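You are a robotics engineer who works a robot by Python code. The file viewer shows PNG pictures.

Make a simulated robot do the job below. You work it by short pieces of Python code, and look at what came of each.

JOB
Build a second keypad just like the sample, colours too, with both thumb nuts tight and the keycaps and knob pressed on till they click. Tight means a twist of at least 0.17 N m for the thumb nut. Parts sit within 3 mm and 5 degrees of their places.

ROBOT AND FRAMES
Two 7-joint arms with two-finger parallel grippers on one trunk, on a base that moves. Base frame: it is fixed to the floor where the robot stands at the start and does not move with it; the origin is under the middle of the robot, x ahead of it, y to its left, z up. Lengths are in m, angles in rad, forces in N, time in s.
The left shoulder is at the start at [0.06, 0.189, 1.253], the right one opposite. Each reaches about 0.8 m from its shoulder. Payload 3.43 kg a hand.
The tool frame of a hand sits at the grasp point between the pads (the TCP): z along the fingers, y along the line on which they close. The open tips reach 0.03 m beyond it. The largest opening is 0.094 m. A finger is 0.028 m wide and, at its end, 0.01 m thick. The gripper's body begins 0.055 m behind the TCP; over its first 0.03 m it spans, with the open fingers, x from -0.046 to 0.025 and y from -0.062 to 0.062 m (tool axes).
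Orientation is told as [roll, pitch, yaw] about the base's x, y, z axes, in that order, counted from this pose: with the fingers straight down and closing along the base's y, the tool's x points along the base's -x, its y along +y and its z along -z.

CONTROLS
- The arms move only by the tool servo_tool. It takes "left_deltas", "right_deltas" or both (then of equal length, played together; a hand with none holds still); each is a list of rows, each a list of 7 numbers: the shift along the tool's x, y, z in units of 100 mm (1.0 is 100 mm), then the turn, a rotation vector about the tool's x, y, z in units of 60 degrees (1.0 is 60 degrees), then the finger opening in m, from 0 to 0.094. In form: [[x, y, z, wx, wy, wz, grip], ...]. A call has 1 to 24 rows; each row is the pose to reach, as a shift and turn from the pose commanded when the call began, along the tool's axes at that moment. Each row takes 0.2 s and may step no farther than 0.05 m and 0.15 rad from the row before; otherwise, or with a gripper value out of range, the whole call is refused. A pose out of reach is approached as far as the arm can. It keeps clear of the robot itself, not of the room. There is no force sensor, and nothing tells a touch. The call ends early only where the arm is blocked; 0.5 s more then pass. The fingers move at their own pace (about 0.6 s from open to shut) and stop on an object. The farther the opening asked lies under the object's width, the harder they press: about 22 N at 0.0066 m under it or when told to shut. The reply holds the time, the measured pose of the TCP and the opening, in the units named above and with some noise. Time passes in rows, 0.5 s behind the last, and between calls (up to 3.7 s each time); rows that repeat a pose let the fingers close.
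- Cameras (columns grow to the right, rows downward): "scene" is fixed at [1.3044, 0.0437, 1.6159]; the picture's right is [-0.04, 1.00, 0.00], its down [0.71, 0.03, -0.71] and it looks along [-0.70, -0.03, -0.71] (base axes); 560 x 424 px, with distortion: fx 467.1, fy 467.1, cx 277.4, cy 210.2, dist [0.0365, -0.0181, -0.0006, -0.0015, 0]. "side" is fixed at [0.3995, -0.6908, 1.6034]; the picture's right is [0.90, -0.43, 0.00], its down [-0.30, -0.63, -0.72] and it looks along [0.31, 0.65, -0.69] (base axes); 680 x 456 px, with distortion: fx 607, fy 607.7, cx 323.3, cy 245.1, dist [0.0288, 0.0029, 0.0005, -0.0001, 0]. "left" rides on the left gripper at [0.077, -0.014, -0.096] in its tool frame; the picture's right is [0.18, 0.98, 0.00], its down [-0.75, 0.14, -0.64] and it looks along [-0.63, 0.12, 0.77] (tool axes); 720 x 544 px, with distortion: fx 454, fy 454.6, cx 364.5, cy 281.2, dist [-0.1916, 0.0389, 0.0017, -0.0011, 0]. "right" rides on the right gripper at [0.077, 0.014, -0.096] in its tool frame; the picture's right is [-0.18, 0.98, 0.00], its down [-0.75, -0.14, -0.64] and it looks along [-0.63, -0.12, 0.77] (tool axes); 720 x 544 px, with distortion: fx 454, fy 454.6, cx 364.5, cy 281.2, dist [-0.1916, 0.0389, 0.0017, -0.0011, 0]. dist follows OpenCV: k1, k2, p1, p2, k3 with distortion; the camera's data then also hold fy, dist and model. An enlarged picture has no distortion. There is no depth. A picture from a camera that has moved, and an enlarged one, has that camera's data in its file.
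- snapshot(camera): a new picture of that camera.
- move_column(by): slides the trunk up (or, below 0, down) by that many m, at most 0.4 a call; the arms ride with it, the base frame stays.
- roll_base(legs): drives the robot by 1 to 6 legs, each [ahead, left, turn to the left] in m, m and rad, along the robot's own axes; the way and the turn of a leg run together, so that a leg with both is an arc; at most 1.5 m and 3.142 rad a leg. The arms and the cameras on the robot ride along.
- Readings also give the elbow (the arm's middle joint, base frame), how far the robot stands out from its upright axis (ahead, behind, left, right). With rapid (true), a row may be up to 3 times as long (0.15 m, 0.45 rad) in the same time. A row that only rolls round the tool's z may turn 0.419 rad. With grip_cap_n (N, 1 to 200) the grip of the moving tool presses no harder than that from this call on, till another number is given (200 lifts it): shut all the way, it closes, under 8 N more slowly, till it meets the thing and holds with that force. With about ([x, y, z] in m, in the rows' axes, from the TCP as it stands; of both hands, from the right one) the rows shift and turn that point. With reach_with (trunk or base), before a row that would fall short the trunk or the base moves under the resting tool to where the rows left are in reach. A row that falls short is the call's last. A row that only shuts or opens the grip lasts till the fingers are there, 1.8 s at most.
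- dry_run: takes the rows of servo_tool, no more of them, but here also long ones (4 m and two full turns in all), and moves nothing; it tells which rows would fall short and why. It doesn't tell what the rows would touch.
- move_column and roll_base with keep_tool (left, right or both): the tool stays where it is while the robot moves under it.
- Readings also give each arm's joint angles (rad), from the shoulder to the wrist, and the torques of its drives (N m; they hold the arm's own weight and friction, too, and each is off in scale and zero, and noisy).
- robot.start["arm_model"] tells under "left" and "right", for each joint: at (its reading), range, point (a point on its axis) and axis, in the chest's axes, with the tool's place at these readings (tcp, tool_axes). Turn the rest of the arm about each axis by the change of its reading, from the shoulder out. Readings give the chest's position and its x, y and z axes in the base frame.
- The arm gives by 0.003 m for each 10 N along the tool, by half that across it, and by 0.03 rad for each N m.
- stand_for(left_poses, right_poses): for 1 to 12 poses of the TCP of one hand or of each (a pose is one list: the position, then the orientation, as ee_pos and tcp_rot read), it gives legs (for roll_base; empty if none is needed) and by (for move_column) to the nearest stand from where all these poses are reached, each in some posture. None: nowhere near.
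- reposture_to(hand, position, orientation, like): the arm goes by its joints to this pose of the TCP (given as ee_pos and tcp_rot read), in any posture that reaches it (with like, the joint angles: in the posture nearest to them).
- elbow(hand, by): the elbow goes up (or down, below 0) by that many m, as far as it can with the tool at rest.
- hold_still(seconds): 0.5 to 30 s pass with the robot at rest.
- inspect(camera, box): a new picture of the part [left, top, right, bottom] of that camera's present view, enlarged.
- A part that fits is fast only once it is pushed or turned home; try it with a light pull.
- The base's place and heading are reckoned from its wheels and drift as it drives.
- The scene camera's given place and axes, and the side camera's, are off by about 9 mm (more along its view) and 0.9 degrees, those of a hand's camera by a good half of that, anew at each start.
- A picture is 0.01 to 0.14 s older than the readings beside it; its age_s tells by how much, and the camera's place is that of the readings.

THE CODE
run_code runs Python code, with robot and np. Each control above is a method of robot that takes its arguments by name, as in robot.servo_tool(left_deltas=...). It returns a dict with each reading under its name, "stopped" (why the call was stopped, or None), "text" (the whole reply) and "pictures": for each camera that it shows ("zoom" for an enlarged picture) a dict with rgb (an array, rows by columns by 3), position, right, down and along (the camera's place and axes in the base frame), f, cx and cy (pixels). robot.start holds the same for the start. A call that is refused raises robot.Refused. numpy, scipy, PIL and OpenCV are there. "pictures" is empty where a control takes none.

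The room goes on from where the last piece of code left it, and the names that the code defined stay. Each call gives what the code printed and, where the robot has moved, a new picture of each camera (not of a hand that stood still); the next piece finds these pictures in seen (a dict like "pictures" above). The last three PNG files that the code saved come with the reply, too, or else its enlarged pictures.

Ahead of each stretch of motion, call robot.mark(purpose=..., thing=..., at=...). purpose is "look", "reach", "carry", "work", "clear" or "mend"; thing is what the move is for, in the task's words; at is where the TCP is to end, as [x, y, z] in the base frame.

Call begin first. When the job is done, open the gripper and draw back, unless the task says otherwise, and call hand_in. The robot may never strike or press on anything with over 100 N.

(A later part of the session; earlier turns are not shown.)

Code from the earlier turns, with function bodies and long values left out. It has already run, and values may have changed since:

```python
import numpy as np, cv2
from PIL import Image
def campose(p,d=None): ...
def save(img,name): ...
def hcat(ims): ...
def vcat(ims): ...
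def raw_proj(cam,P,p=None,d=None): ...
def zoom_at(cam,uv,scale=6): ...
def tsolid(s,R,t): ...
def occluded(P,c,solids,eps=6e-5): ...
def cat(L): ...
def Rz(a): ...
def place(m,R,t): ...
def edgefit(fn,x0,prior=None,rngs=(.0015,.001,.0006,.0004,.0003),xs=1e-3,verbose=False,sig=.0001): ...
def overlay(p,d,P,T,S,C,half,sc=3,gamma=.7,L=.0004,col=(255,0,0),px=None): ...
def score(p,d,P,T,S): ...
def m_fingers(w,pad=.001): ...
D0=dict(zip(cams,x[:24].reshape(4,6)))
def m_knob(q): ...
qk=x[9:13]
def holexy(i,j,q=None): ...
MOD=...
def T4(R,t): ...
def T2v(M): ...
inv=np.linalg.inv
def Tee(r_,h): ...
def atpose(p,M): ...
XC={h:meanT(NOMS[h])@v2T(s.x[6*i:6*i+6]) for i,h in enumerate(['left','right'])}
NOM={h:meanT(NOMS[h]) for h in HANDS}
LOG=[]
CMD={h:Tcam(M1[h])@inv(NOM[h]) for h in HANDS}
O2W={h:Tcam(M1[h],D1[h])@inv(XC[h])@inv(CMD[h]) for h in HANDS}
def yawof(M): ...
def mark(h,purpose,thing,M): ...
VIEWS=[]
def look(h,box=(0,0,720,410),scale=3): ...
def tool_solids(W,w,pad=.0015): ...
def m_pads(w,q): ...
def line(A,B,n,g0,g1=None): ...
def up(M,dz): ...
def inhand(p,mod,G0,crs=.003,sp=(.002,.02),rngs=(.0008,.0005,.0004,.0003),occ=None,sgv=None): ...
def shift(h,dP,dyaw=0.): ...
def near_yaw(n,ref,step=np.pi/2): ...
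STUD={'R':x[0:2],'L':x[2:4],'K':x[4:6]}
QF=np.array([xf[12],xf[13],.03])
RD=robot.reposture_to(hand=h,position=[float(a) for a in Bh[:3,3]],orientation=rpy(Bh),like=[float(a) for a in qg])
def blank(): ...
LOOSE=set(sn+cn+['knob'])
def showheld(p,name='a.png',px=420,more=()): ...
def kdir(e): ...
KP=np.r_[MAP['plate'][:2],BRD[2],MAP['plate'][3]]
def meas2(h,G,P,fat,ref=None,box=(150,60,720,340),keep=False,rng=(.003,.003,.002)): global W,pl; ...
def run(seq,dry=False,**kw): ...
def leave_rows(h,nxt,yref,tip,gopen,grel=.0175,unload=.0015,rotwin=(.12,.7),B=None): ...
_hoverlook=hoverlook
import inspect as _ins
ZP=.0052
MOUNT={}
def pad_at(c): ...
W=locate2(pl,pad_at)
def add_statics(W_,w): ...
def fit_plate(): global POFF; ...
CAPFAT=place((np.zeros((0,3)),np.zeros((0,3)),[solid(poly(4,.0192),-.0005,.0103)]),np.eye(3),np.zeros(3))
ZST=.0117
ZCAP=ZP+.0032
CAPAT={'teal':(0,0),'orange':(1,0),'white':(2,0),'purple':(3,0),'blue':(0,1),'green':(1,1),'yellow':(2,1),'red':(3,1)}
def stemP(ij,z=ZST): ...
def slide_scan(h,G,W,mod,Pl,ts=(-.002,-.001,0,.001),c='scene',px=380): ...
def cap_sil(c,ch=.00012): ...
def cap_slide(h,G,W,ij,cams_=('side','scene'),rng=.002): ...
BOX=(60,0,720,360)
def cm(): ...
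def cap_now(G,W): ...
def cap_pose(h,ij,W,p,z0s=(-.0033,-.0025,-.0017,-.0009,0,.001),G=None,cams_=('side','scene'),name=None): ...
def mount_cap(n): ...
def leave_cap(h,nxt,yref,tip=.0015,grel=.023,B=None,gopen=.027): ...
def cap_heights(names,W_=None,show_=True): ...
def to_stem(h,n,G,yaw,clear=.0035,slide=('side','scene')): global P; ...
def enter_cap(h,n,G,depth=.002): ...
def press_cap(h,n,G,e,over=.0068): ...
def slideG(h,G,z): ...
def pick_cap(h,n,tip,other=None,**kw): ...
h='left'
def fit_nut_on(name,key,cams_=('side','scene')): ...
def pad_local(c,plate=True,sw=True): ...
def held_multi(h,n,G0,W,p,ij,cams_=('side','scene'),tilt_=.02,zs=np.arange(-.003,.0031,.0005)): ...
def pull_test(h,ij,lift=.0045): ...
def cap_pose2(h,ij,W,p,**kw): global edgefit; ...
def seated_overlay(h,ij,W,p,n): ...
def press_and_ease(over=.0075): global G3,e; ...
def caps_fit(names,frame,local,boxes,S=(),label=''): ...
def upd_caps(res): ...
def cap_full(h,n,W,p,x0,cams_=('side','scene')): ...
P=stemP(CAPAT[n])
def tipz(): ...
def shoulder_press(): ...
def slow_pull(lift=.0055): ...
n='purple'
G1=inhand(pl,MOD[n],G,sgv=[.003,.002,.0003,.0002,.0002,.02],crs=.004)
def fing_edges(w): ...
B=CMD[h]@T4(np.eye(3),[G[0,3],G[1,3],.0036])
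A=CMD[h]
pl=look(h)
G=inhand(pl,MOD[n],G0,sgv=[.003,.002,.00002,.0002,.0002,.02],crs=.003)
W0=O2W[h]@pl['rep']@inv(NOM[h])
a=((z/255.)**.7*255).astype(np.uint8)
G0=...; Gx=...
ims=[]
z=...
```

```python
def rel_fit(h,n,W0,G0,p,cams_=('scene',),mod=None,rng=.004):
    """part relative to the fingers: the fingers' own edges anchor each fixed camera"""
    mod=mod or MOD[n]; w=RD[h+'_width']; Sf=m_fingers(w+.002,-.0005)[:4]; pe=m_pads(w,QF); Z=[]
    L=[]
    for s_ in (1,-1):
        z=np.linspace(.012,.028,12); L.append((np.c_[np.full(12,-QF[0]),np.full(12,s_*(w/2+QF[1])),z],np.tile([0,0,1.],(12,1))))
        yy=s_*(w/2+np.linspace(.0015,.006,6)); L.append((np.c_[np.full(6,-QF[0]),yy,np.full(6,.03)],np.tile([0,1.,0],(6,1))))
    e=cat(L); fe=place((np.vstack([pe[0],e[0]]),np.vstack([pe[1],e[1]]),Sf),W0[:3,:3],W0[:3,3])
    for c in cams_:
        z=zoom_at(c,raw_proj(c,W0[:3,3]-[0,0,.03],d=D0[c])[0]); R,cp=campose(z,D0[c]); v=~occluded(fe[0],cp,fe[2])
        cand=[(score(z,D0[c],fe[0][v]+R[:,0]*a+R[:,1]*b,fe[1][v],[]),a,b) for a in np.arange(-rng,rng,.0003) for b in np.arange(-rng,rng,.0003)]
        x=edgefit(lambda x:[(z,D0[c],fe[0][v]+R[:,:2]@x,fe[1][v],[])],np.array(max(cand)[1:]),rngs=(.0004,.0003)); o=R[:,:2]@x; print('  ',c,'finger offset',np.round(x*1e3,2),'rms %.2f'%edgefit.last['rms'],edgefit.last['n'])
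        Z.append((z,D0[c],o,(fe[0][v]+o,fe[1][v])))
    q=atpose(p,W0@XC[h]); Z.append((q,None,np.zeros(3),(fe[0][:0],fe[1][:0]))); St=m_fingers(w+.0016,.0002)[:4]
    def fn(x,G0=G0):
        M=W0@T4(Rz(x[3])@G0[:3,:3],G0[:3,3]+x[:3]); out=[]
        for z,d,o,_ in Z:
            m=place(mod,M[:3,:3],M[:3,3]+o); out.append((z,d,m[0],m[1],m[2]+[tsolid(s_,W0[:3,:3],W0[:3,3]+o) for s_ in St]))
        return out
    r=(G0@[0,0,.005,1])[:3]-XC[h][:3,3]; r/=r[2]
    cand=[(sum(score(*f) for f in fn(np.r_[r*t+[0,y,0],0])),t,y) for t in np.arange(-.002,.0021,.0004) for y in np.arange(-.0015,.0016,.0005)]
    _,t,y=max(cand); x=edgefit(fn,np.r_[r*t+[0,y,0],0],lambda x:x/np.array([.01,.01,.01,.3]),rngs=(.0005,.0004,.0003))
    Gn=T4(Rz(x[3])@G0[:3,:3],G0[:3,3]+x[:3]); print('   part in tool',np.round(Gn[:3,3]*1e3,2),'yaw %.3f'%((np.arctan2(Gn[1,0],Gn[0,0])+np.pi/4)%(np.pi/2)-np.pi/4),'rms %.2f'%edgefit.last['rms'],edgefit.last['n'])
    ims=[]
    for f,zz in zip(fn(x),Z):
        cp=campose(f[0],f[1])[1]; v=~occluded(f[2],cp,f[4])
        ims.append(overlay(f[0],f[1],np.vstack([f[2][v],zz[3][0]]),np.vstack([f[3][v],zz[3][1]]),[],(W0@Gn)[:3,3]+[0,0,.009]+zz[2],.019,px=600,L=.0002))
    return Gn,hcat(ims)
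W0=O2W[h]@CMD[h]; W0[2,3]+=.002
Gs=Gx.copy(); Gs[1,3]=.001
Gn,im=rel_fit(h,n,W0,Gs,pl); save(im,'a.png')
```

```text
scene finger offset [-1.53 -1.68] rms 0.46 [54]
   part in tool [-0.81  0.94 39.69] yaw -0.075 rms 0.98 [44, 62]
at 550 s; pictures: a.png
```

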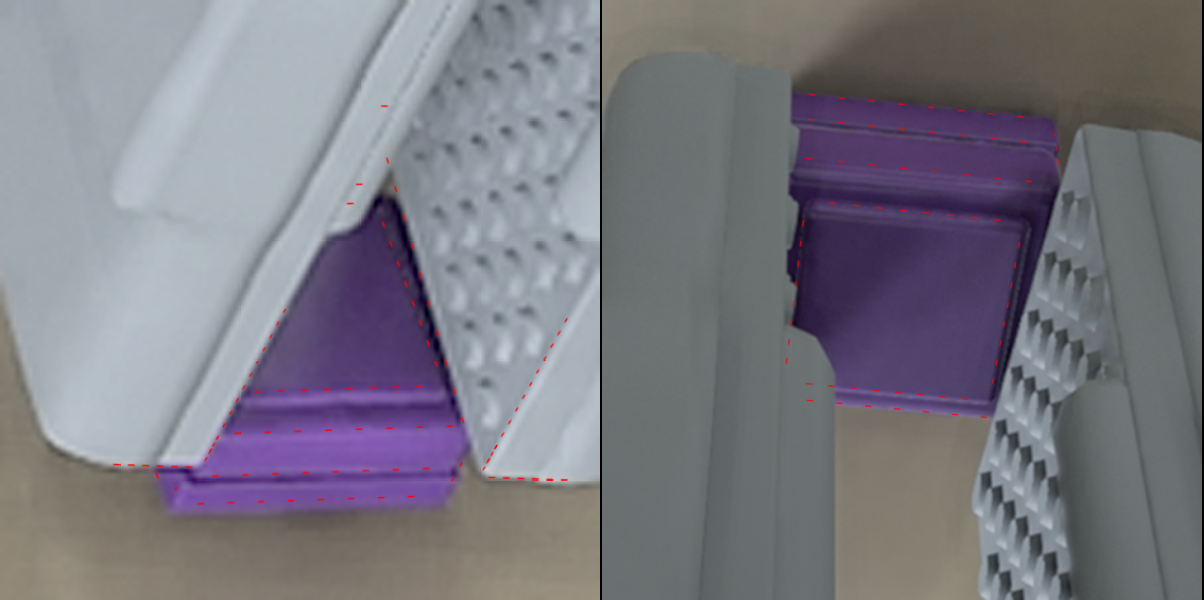

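```python
print([holexy(i,j) for i in range(4) for j in range(2)],ZST,ZCAP,ZP,STUD)
for L in LOG[-16:]:
    C=O2W['left']@L['cmd']['left']; print('%.1f'%L['rd']['time_s'],np.round(C[:3,3],4),'yaw-KP3 %.3f'%(yawof(C)-KP[3]),L['rd']['left_width'])
for v in VIEWS[-6:]:
    Wv=v['meas']@inv(XC[v['h']]); print(v['h'],v['w'],np.round(Wv[:3,3],4))
blank()
```

```text
[array([ 0.026 , -0.0134,  0.    ]), array([0.026 , 0.0134, 0.    ]), array([-0.0008, -0.0134,  0.    ]), array([-0.0008,  0.0134,  0.    ]), array([-0.0277, -0.0134,  0.    ]), array([-0.0277,  0.0134,  0.    ]), array([-0.0545, -0.0134,  0.    ]), array([-0.0545,  0.0134,  0.    ])] 0.0117 0.0084 0.0052 {'R': array([ 0.0894, -0.0001]), 'L': array([-0.0874,  0.    ]), 'K': array([ 0.0557, -0.0002])}
530.3 [0.8399 0.1478 0.8738] yaw-KP3 0.728 0.0269
531.6 [0.8394 0.148  0.849 ] yaw-KP3 0.731 0.0172
534.4 [ 0.6602 -0.0081  0.8828] yaw-KP3 -0.000 0.0172
535.4 [ 0.66   -0.0065  0.8804] yaw-KP3 -0.000 0.0172
536.3 [ 0.6601 -0.0075  0.8767] yaw-KP3 -0.000 0.0172
536.7 [ 0.6592 -0.0079  0.877 ] yaw-KP3 -0.000 0.0171
537.9 [ 0.6598 -0.0077  0.8853] yaw-KP3 -0.000 0.02
538.9 [ 0.6608 -0.0089  0.8787] yaw-KP3 0.009 0.0161
539.8 [ 0.6608 -0.0089  0.8787] yaw-KP3 0.009 0.0137
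540.8 [ 0.6608 -0.0089  0.8705] yaw-KP3 0.009 0.0137
541.7 [ 0.6608 -0.0089  0.8774] yaw-KP3 0.009 0.014
543.0 [ 0.6608 -0.0089  0.8829] yaw-KP3 0.009 0.009
546.8 [0.7848 0.3945 0.8714] yaw-KP3 1.301 0.0161
547.9 [0.7836 0.3976 0.8529] yaw-KP3 1.303 0.0161
548.6 [0.7836 0.3976 0.8529] yaw-KP3 1.303 0.0081
549.9 [0.7851 0.3979 0.8493] yaw-KP3 1.303 0.0158
left 0.0178 [0.6706 0.0525 0.8782]
left 0.0266 [0.8073 0.2751 0.868 ]
left 0.0168 [ 0.6682 -0.0327  0.8775]
left 0.0269 [0.8403 0.1474 0.8737]
left 0.0172 [ 0.66   -0.0096  0.8825]
left 0.0161 [0.7861 0.3915 0.8691]
at 550 s; pictures: none, as the robot has not moved
```

```python
G=Gn.copy(); G[1,3]=.0012
A=CMD[h]; U=A@T4(np.eye(3),[0,0,-.0036]); B=A@T4(Rz(-.075),[-.0004,.0012,-.0042])
run({h:[(U,.0158),(A@T4(Rz(-.05),[-.0003,.0009,-.0045]),.0158),(B,.0158),(B,.0158)]})
pl=look(h); G0=T4(Rz(.075)@Gn[:3,:3],[0,0,.0405]); G0=inhand(pl,MOD[n],G0,sgv=[.003,.002,.00002,.0002,.0002,.05],crs=.002)
W0=O2W[h]@CMD[h]; Gn2,im=rel_fit(h,n,W0,G0,pl); save(im,'a.png')
```

```text
> left t=551.0 n=4 w=0.0161 dz=0.4 j5,6,7 [0.007, 0.698, -0.524] tau2 -18.3
held: rms 0.95 n=65 pos [-1.87  0.43 40.5 ] rot vs guess [  0.   -0.1 -16.8]
   scene finger offset [-2.27 -0.03] rms 0.47 [52]
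   part in tool [-1.53  2.18 39.87] yaw -0.028 rms 1.11 [37, 57]
at 551 s; pictures: scene, left, side, a.png
```

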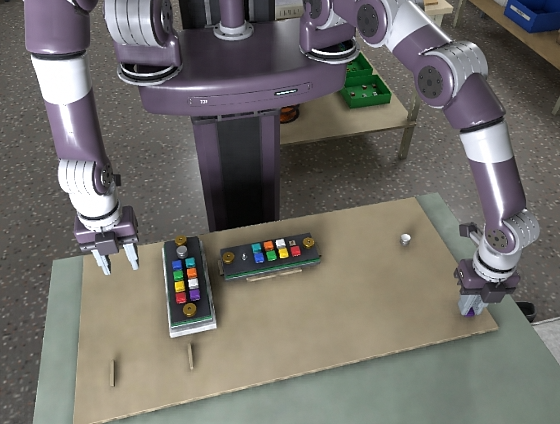

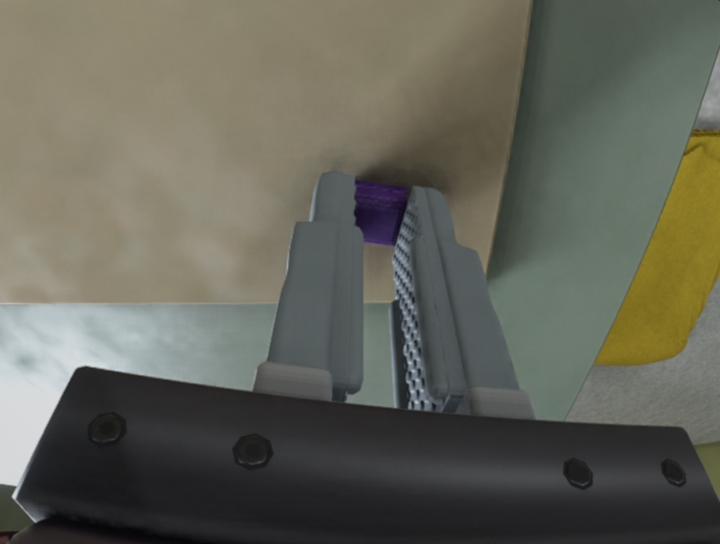

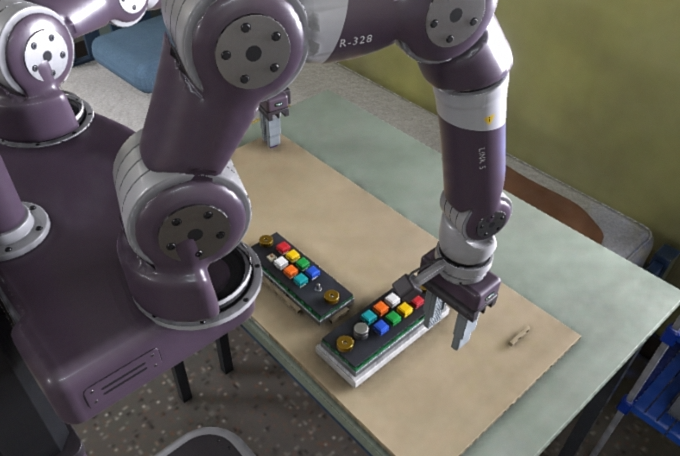

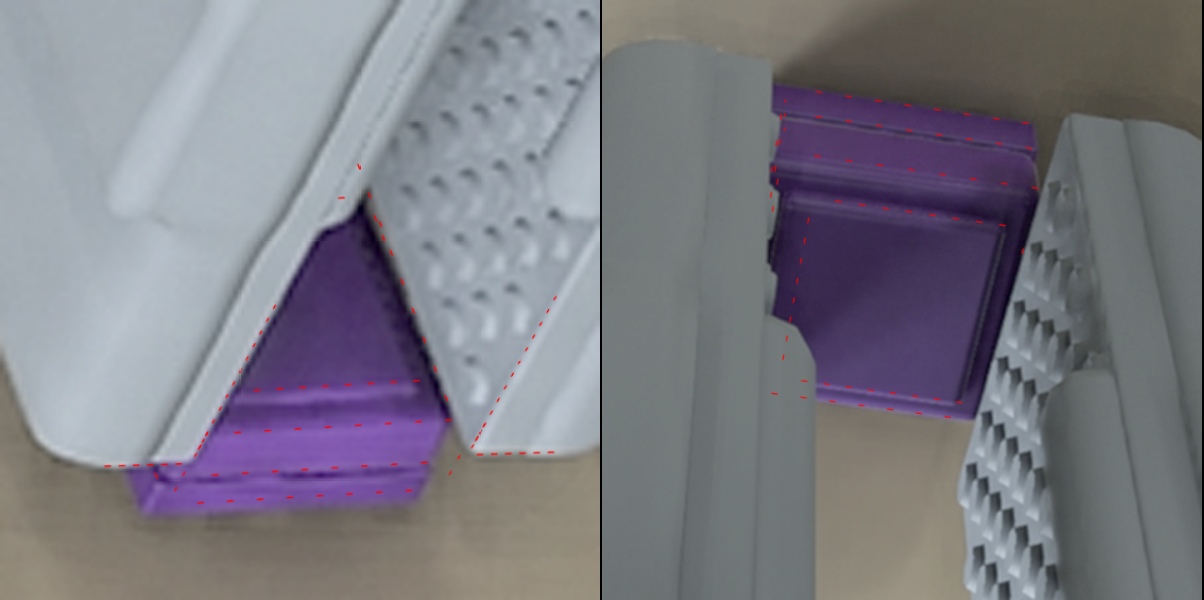

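```python
A=CMD[h]; B=A@T4(Rz(-.015),[0,.0007,.0038])
run({h:line(A,B,3,.0158)+[(B,.0158)]})
pl=look(h); G0[:3,3]=[-.0008,0,.0385]; G0=inhand(pl,MOD[n],G0,sgv=[.003,.002,.00002,.0002,.0002,.05],crs=.001)
W0=O2W[h]@CMD[h]; Gn2,im=rel_fit(h,n,W0,G0,pl); save(hcat([im,showheld(pl,None,600)]),'a.png'); print(Tee(RD,h)[2,3])
```

```text
> left t=551.9 n=4 w=0.0160 dz=-0.6 j5,6,7 [0.005, 0.709, -0.513] tau2 -15.3
held: rms 0.76 n=65 pos [-1.39 -0.07 38.5 ] rot vs guess [-0.   0.   5.1]
   scene finger offset [-1.48 -1.39] rms 0.49 [53]
   part in tool [-1.64  1.88 38.99] yaw -0.019 rms 1.00 [42, 60]
0.8478
at 552 s; pictures: scene, side, a.png
```

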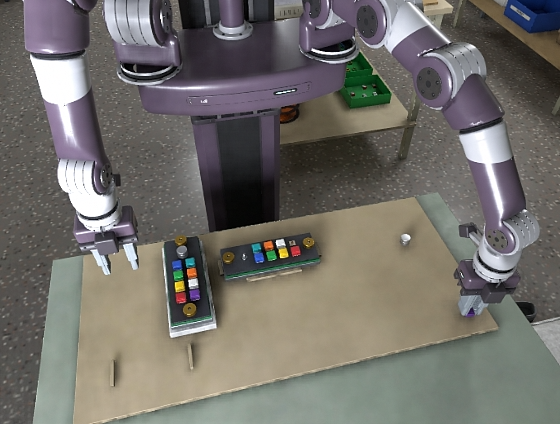

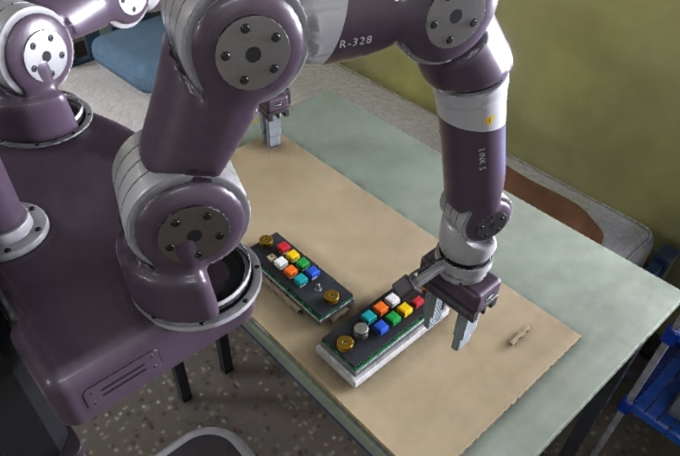

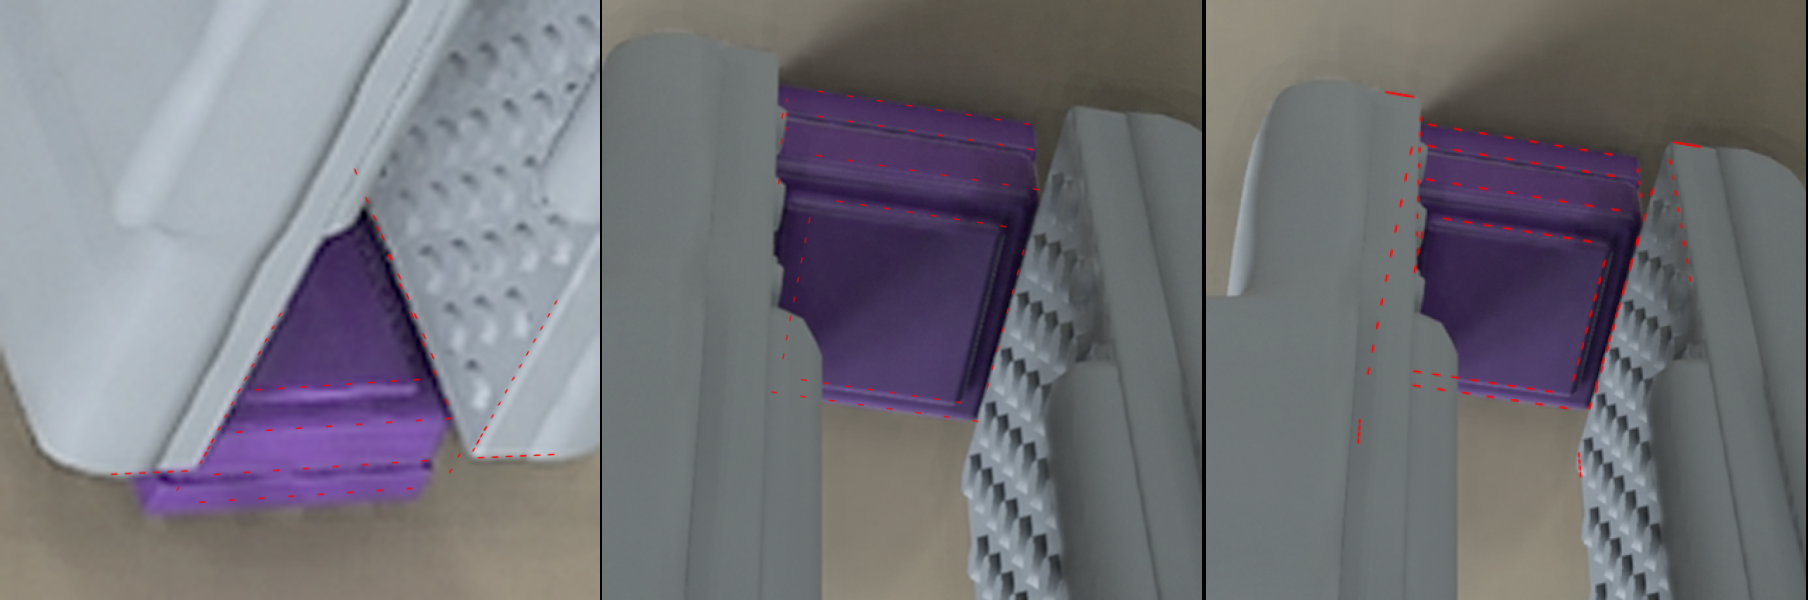

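```python
mark(h,'reach','the purple keycap',O2W[h]@CMD[h])
run({h:[(CMD[h],.008)]},grip_cap_n=10)
pl=look(h); G=inhand(pl,MOD[n],G0,sgv=[.003,.0003,.00002,.0002,.0002,.01],crs=.001)
showheld(pl,'a.png',600); print(Tee(RD,h)[2,3])
```

```text
> left t=552.6 n=1 w=0.0134 dz=-0.8 j5,6,7 [0.002, 0.702, -0.51] tau2 -14.7
held: rms 0.83 n=46 pos [-0.89  0.5  38.5 ] rot vs guess [0.  0.  1.2]
0.848
at 553 s; pictures: scene, side, a.png
```

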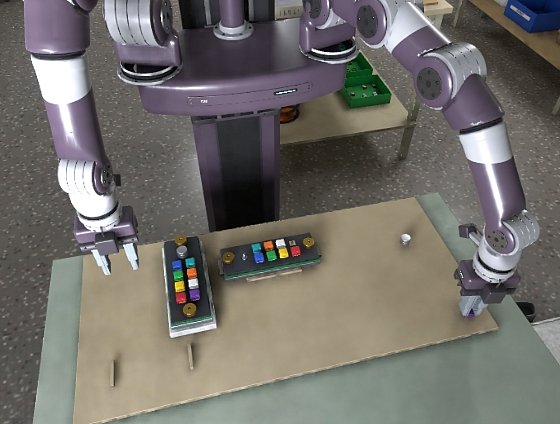

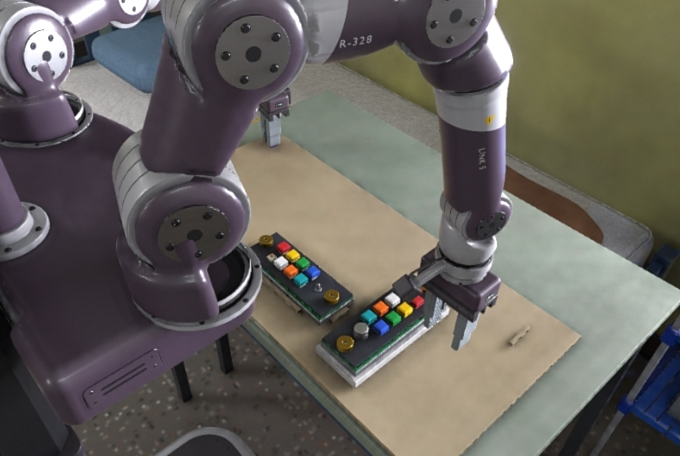

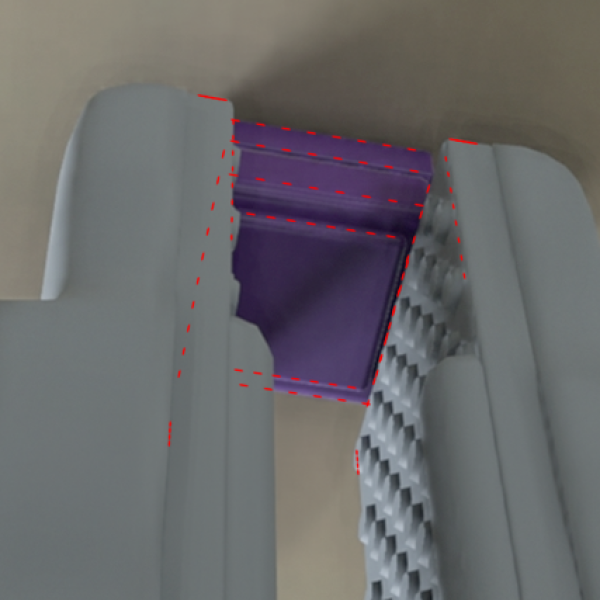

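```python
LOOSE.discard('purple'); G[1,3]=.0001
G,im=to_stem(h,n,G,KP[3]+np.pi/2); save(im,'a.png')
```

```text
> left t=556.0 n=14 w=0.0133 dz=0.9 j5,6,7 [0.182, 0.005, 0.314] tau2 -11.3
left rms 0.98 n=536 yaw -0.0154 tilt [-1.6 -4.5] vs pred [-0.9  0.2  0.4]
   part vs target [-0.21  1.96  3.66] yaw 4.2 mrad
held: rms 0.62 n=46 pos [-0.91  0.47 38.51] rot vs guess [-0.   0.   5.2]
   statics: slide 0.71 [1, 20] rms 0.92 grip [-1.27  0.56 39.12] scores [ 8.  9.  9. 10. 10.]
   over the stem [-0.62  2.16  3.34]
at 556 s; pictures: scene, left, side, a.png
```

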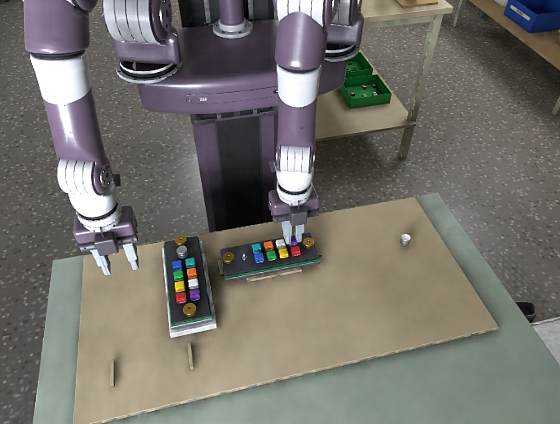

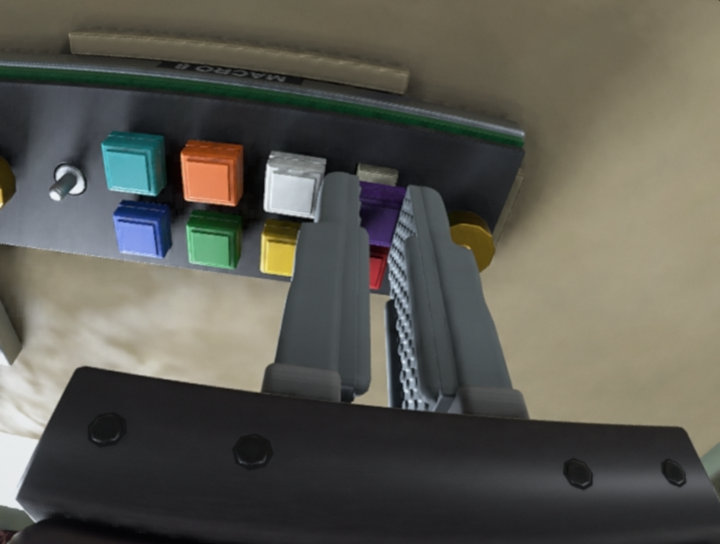

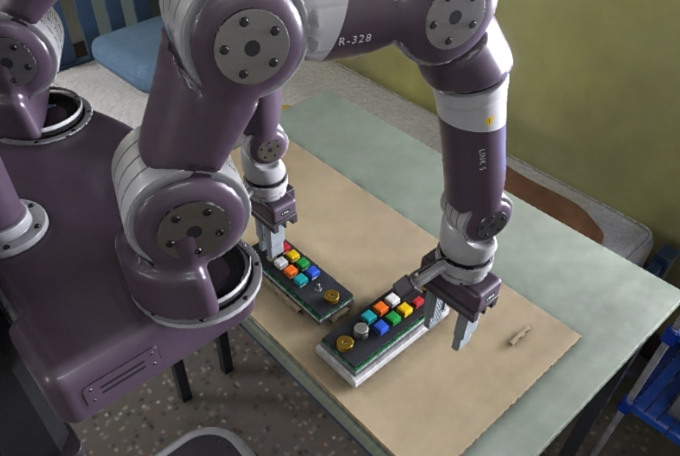

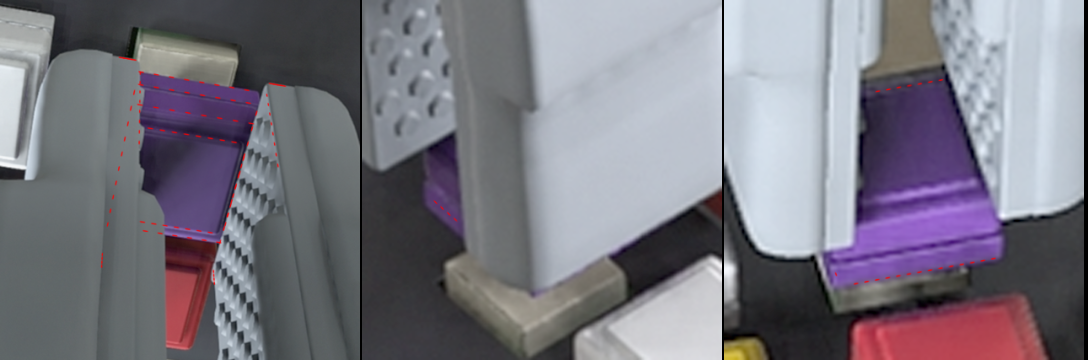

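```python
x0=np.r_[kdir((W@G)[:3,3]-P)]
x,im=cap_full(h,n,W,pl,x0,cams_=('side','scene'))
G2,im2=held_multi(h,n,G,W,pl,CAPAT[n])
save(im,'a.png'); save(im2,'b.png')
```

```text
cap pose mm [-0.65  1.97  3.73] deg [0.6 0.8 0.3] rms 1.05 [5, 38, 47]
held: rms 0.59 n=46 pos [-1.07  0.53 38.81] rot vs guess [-0.   0.   3.6]
G [-1.07  0.53 38.81] vs stem [[-0.49, 1.53, 4.34], [-0.63, 2.14, 3.34], [-0.77, 2.75, 2.35]]
at 556 s; pictures: a.png, b.png
```

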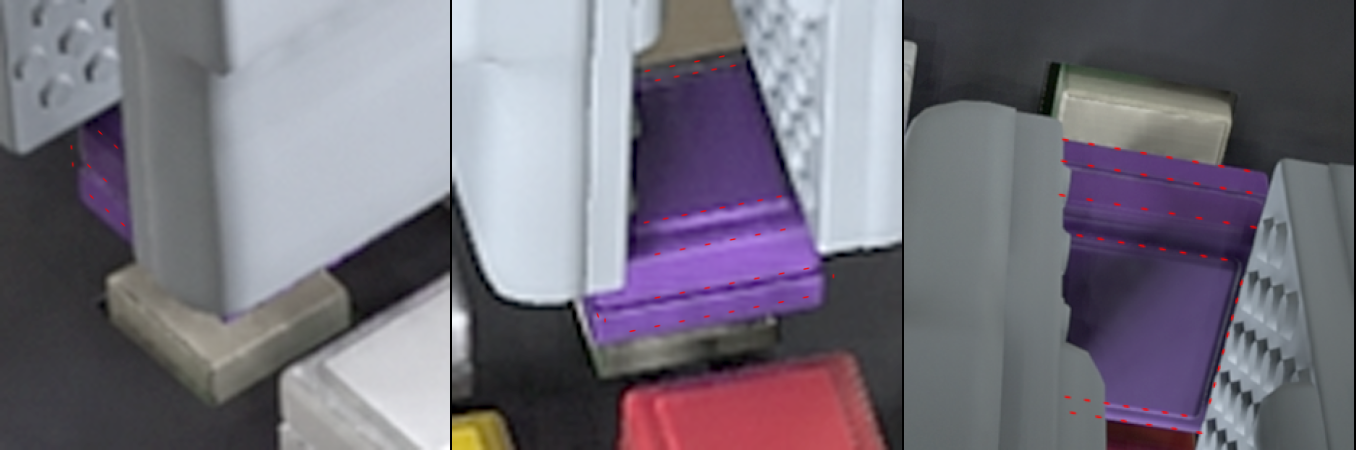

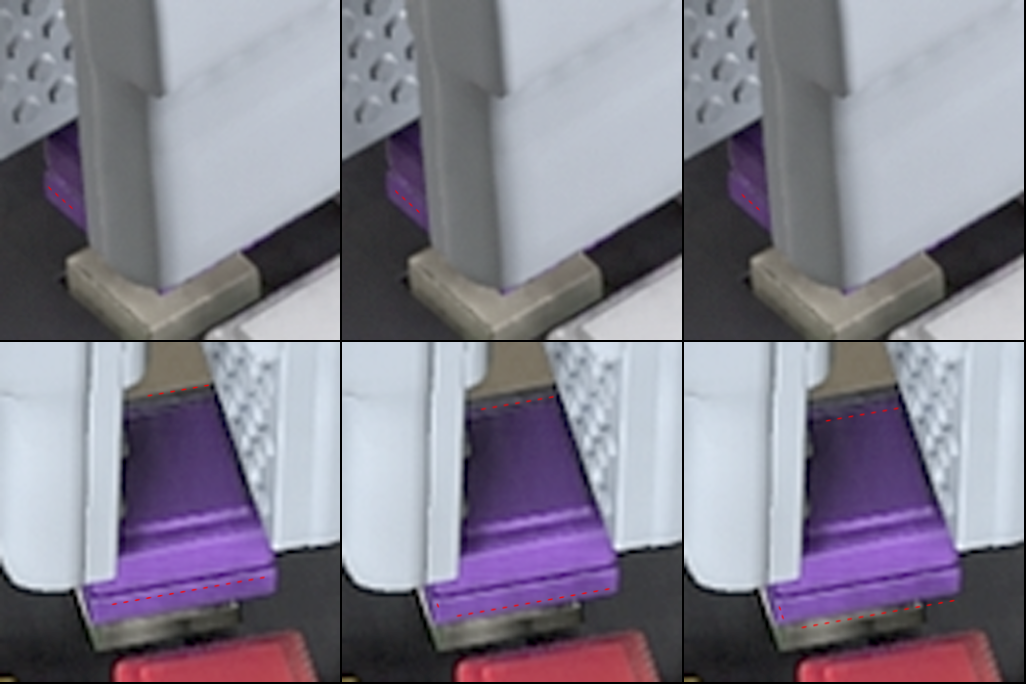

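```python
G=G2.copy(); G[:3,3]=[-.00118,0,.0390]
e=(W@G)[:3,3]-P; print(np.round(kdir(e)*1e3,2))
B=shift(h,[-e[0],-e[1],.0013-e[2]]); run({h:line(CMD[h],B,2,.008)+[(B,.008)]}); e,_=meas2(h,G,P,CAPFAT,ref=pad_at,box=BOX)
def held_overlay(h,G,W,p,mod,Pl,px=430,half=.017):
    S=tool_solids(W,RD[h+'_width']+.001,.0003); M=W@G; m=place(mod,M[:3,:3],M[:3,3]); ims=[]
    for c in ('side','scene'):
        z=zoom_at(c,raw_proj(c,Pl,d=D0[c])[0]); kp=pad_at(campose(z,D0[c])[1])
        xp=edgefit(lambda x:[(z,D0[c],kp[0]+np.r_[x,0],kp[1],list(kp[2])+S+m[2])],np.zeros(2),lambda x:x/.001,rngs=(.001,.0006,.0004)); o=np.r_[xp,0]; m2=place(mod,M[:3,:3],M[:3,3]+o)
        ims.append(overlay(z,D0[c],m2[0],m2[1],m2[2]+S,M[:3,3]+[0,0,.002],half,px=px,L=.0003))
    ims.append(overlay(atpose(p,W@XC[h]),None,m[0],m[1],m[2]+S,M[:3,3]+[0,0,.002],half,px=px,L=.0003)); return hcat(ims)
save(held_overlay(h,G,W,pl,MOD[n],P),'a.png')
```

```text
[-0.1   2.25  3.16]
 > left t=557.5 n=3 w=0.0133 dz=1.7 j5,6,7 [0.185, 0.002, 0.314] tau2 -11.5
left rms 1.01 n=547 yaw -0.0170 tilt [-0.8 -3.2] vs pred [0.1 0.4 1.2]
   part vs target [-0.52 -0.59  0.1 ] yaw -6.1 mrad
at 557 s; pictures: scene, left, side, a.png
```

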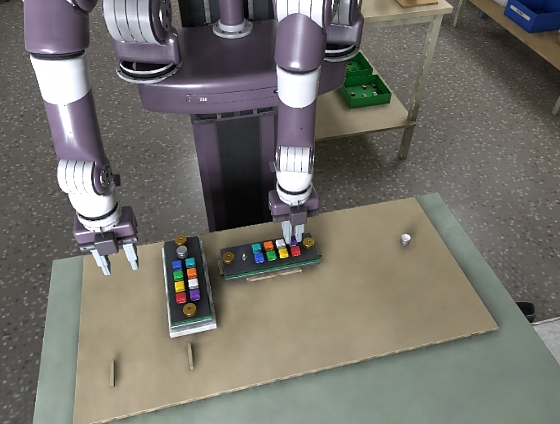

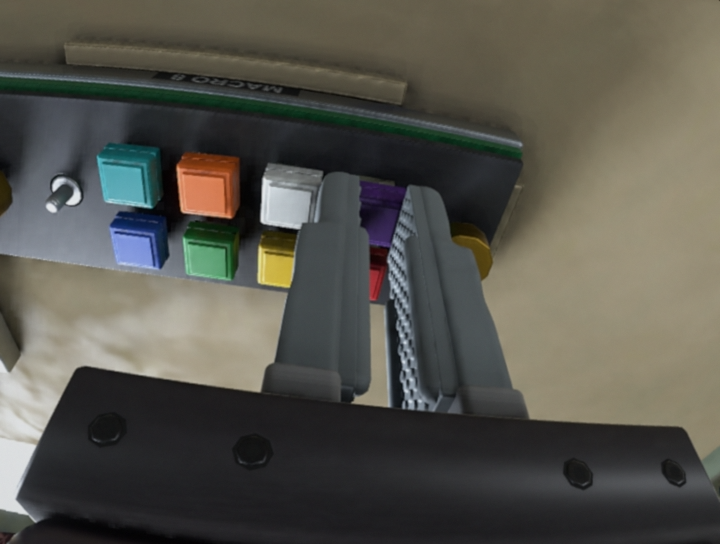

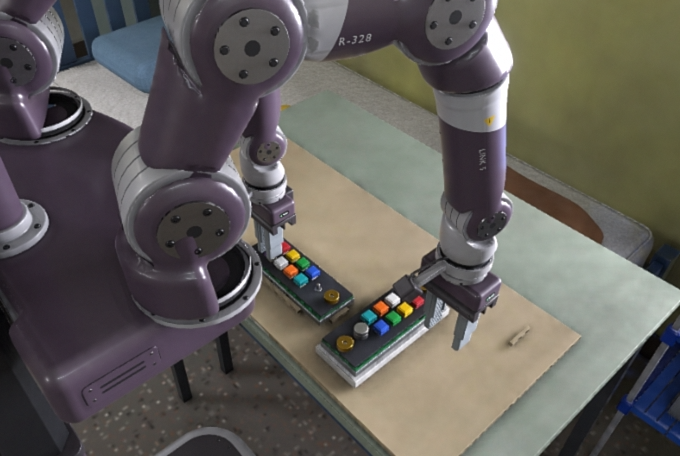

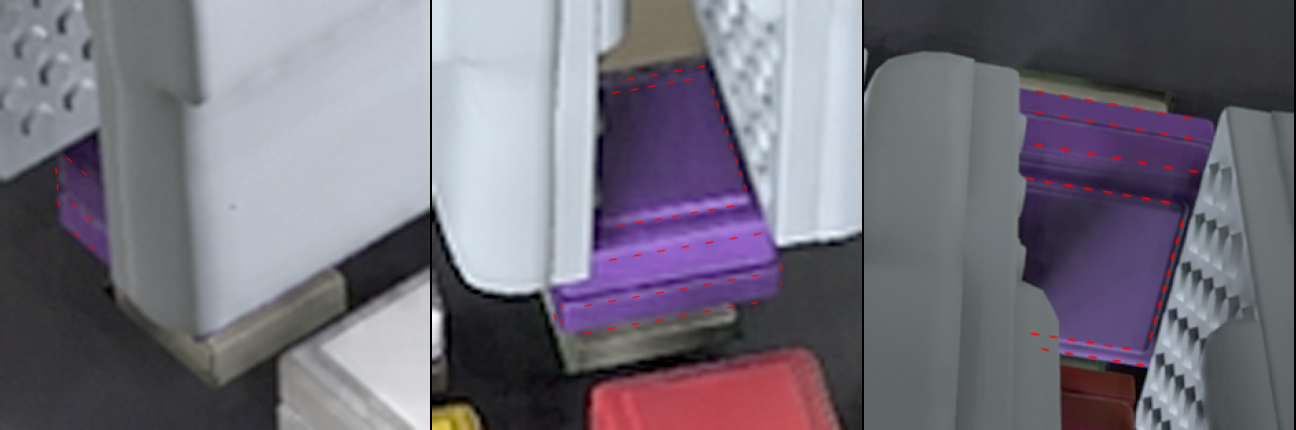

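```python
B0=shift(h,[-e[0]*1.1,-e[1]*1.1,.0004]); B=shift(h,[-e[0]*1.1,-e[1]*1.1,-.0025])
run({h:[(B0,.008),(B0,.008)]+line(B0,B,2,.008)}); e,_=meas2(h,G,P,CAPFAT,ref=pad_at,box=BOX); print(RD[h+'_joint torques'],tipz())
save(held_overlay(h,G,W,pl,MOD[n],P),'a.png')
```

```text
> left t=558.5 n=4 w=0.0133 dz=1.8 j5,6,7 [0.183, 0.002, 0.314] tau2 -12.3
left rms 0.98 n=540 yaw -0.0151 tilt [-0.6 -1.9] vs pred [-0.1  0.6  1.4]
   part vs target [-0.58 -0.39 -1.53] yaw -4.2 mrad
[0.7, -12.31, -5.48, -1.66, 0.2, -0.21, -0.11] 8.064416162062326
at 559 s; pictures: scene, side, a.png
```

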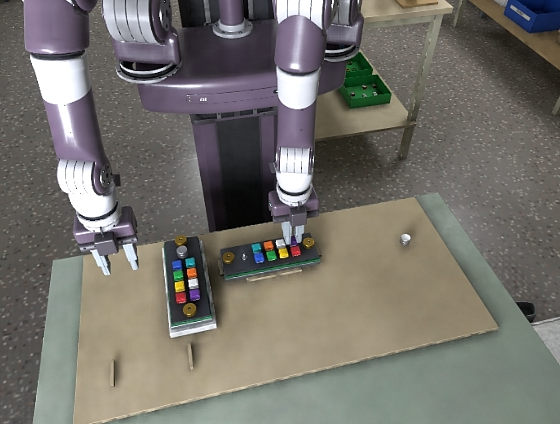

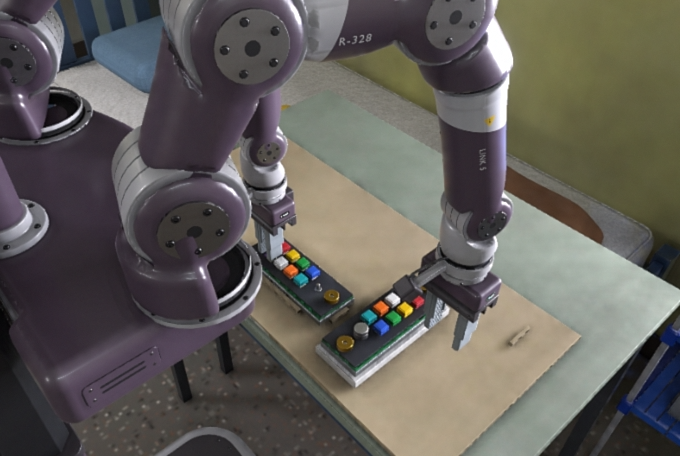

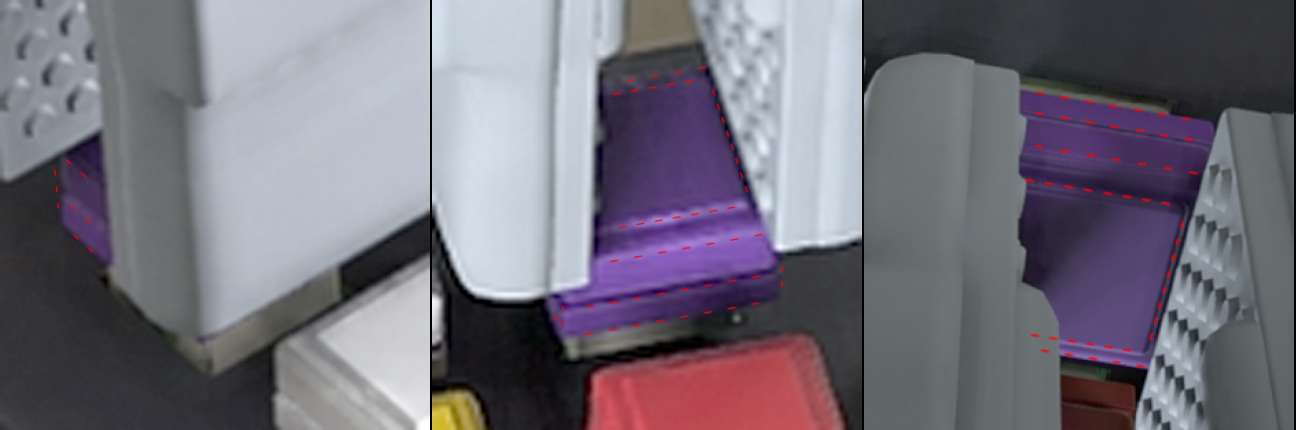

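```python
mark(h,'work','press the purple keycap on till it clicks, and try it with a light pull',up(O2W[h]@CMD[h],-.002))
B=shift(h,[-e[0]*.5,-e[1]*.5,-(tipz()-5.4)*1e-3-.0075]); run({h:line(CMD[h],B,3,.008)+[(B,.008)]}); meas2(h,G,P,CAPFAT,ref=pad_at,box=BOX); print('tips %.2f'%tipz(),np.round(kdir(W[:3,3]-P)*1e3,2),RD[h+'_joint torques'])
im1=seated_overlay(h,CAPAT[n],W,pl,n)
dz=-T2v(inv(CMD[h])@Tee(RD,h))[2]; Cn=shift(h,[0,0,dz-.0008]); run({h:line(CMD[h],Cn,3,.008)+[(Cn,.008)]},grip_cap_n=3); meas2(h,G,P,CAPFAT,ref=pad_at,box=BOX); print('tips %.2f'%tipz(),RD[h+'_joint torques'])
save(vcat([im1,seated_overlay(h,CAPAT[n],W,pl,n)]),'a.png')
```

```text
> left t=559.4 n=4 w=0.0133 dz=-7.9 j5,6,7 [0.183, 0.002, 0.312] tau2 -4.7
left rms 1.02 n=541 yaw -0.0167 tilt [-0.5 -9.1] vs pred [-0.3  1.3  0.9]
   part vs target [-0.16  0.77 -3.82] yaw -5.8 mrad
tips 5.77 [-0.29 -0.74 35.17] [0.39, -4.7, -1.62, -0.43, 0.2, -0.07, -0.07]
 > left t=560.7 n=4 w=0.0137 dz=-1.3 j5,6,7 [0.18, 0.012, 0.316] tau2 -10.6
left rms 1.04 n=540 yaw -0.0189 tilt [-3.6  1.1] vs pred [0.7 1.6 0.9]
   part vs target [-0.29  0.18 -3.3 ] yaw -8.1 mrad
tips 6.30 [0.9, -10.61, -5.5, -1.56, 0.15, -0.17, -0.04]
at 561 s; pictures: scene, side, a.png
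```

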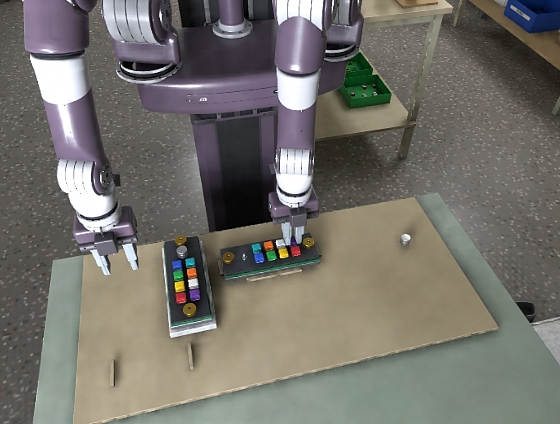

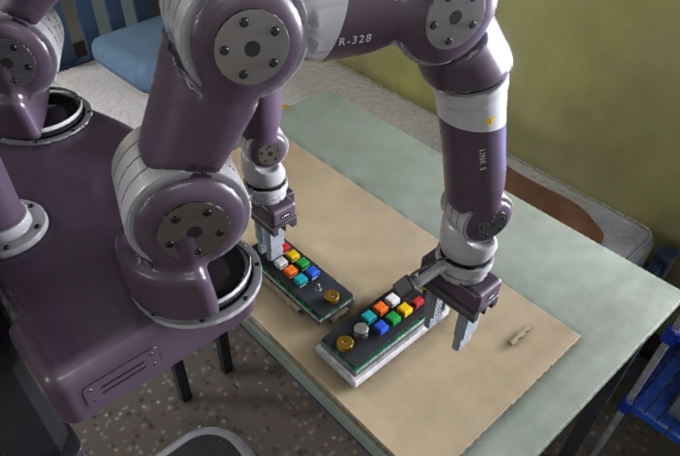

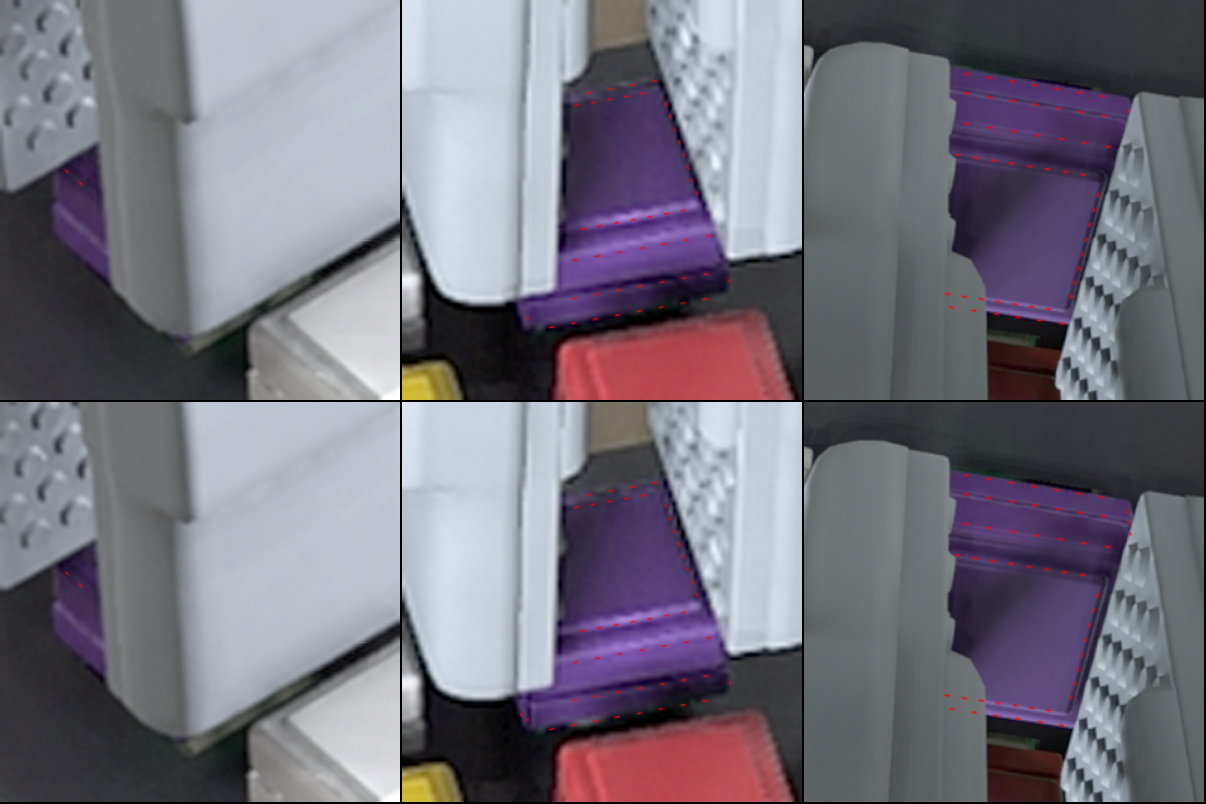

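```python
slow_pull(); save(seated_overlay(h,CAPAT[n],W,pl,n),'a.png')
```

```text
> left t=561.8 n=4 w=0.0088 dz=0.5 j5,6,7 [0.176, 0.007, 0.323] tau2 -11.7
left rms 1.11 n=552 yaw -0.0174 tilt [-1.1  0.4] vs pred [-0.2  1.5 -0.4]
   part vs target [ 0.17 -0.63  1.2 ] yaw -6.5 mrad
rose 4.50 [0.55, -11.71, -5.81, -1.53, 0.2, -0.11, -0.06]
at 562 s; pictures: scene, left, side, a.png
```

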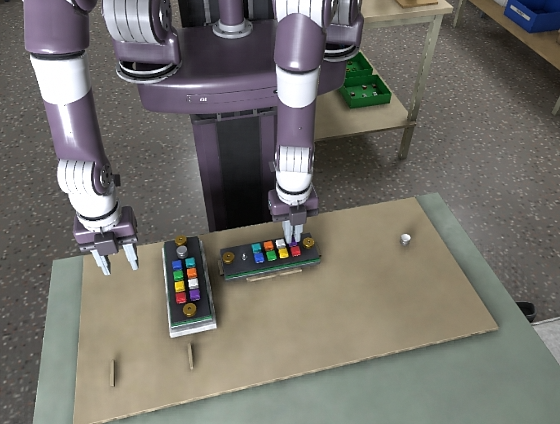

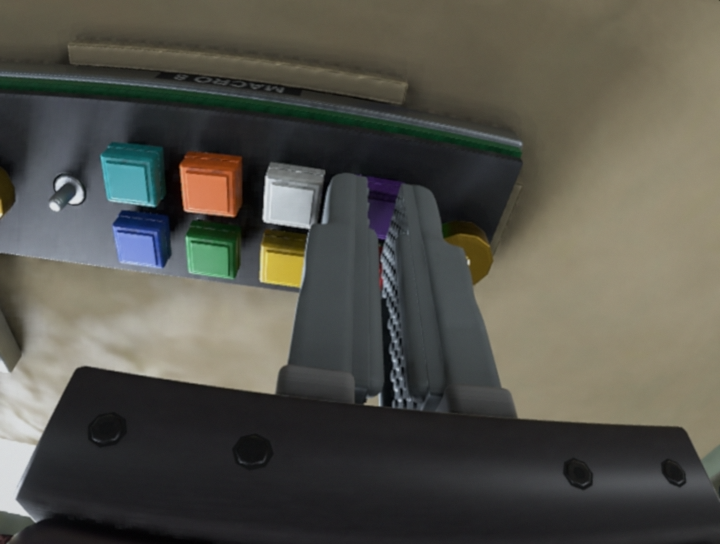

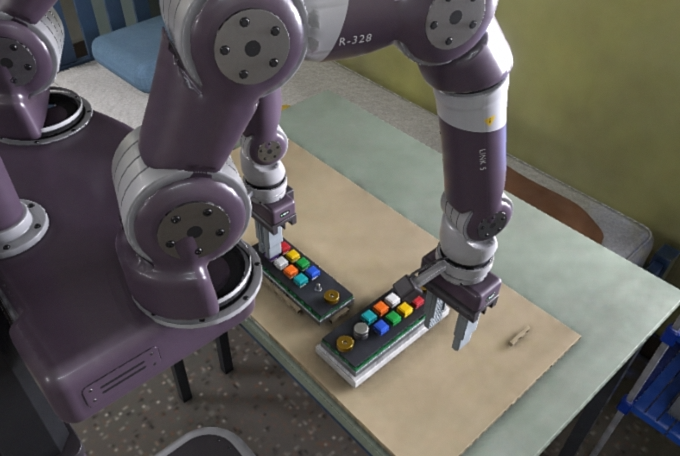

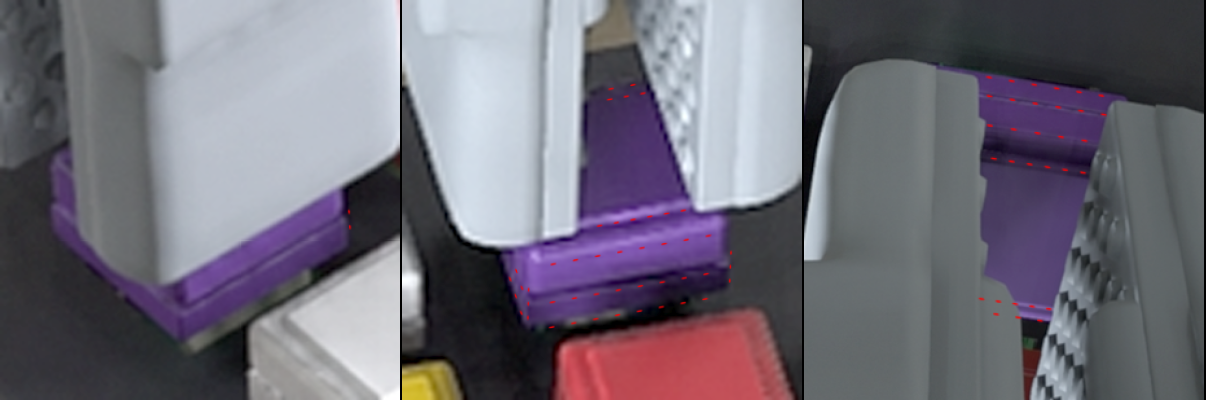

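```python
mount_cap('purple')
def zz(c,b,px=420,g=.75):
    z=robot.inspect(camera=c,box=b)['pictures']['zoom']['rgb']; z=((z/255.)**g*255).astype(np.uint8); H,Wd=z.shape[:2]; return cv2.resize(z,(int(px*Wd/H),px))
ims=[zz('left',[30,165,100,225]),zz('side',[345,315,381,345]),zz('scene',[166,238,198,264])]
ims2=[zz('scene',[390,226,422,252]),zz('side',[303,273,339,303]),zz('scene',[229,245,261,271])]
save(hcat(ims),'a.png'); save(hcat(ims2),'b.png')
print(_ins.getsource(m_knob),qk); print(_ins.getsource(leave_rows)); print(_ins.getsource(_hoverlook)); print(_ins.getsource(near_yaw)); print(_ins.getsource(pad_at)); print(MOUNT.keys())
r=robot.snapshot(camera='right'); Image.fromarray(r['pictures']['right']['rgb']).save('r.png')
```

```text
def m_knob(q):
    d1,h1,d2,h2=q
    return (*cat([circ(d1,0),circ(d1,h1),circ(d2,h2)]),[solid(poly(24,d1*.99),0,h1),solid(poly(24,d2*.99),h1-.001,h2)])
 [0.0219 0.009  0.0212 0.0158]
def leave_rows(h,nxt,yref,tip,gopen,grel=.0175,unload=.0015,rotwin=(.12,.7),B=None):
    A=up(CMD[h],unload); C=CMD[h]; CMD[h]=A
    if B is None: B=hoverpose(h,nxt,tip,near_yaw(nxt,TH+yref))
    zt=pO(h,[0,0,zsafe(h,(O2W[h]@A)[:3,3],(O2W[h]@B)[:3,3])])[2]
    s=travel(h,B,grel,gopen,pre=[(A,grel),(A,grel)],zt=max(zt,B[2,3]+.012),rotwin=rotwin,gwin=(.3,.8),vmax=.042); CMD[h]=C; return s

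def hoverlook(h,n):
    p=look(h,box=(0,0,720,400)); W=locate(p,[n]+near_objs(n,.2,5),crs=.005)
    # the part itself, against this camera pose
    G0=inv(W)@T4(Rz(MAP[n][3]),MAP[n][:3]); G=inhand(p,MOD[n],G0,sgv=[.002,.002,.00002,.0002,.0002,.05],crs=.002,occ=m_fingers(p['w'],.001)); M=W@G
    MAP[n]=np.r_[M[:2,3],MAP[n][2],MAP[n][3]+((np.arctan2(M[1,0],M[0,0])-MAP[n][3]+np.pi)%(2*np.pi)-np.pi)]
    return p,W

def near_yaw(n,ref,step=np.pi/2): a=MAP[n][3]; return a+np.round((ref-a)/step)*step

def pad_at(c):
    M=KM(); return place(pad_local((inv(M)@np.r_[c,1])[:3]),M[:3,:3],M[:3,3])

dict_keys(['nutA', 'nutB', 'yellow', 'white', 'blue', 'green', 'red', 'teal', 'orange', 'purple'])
at 562 s; pictures: a.png, b.png, r.png
```

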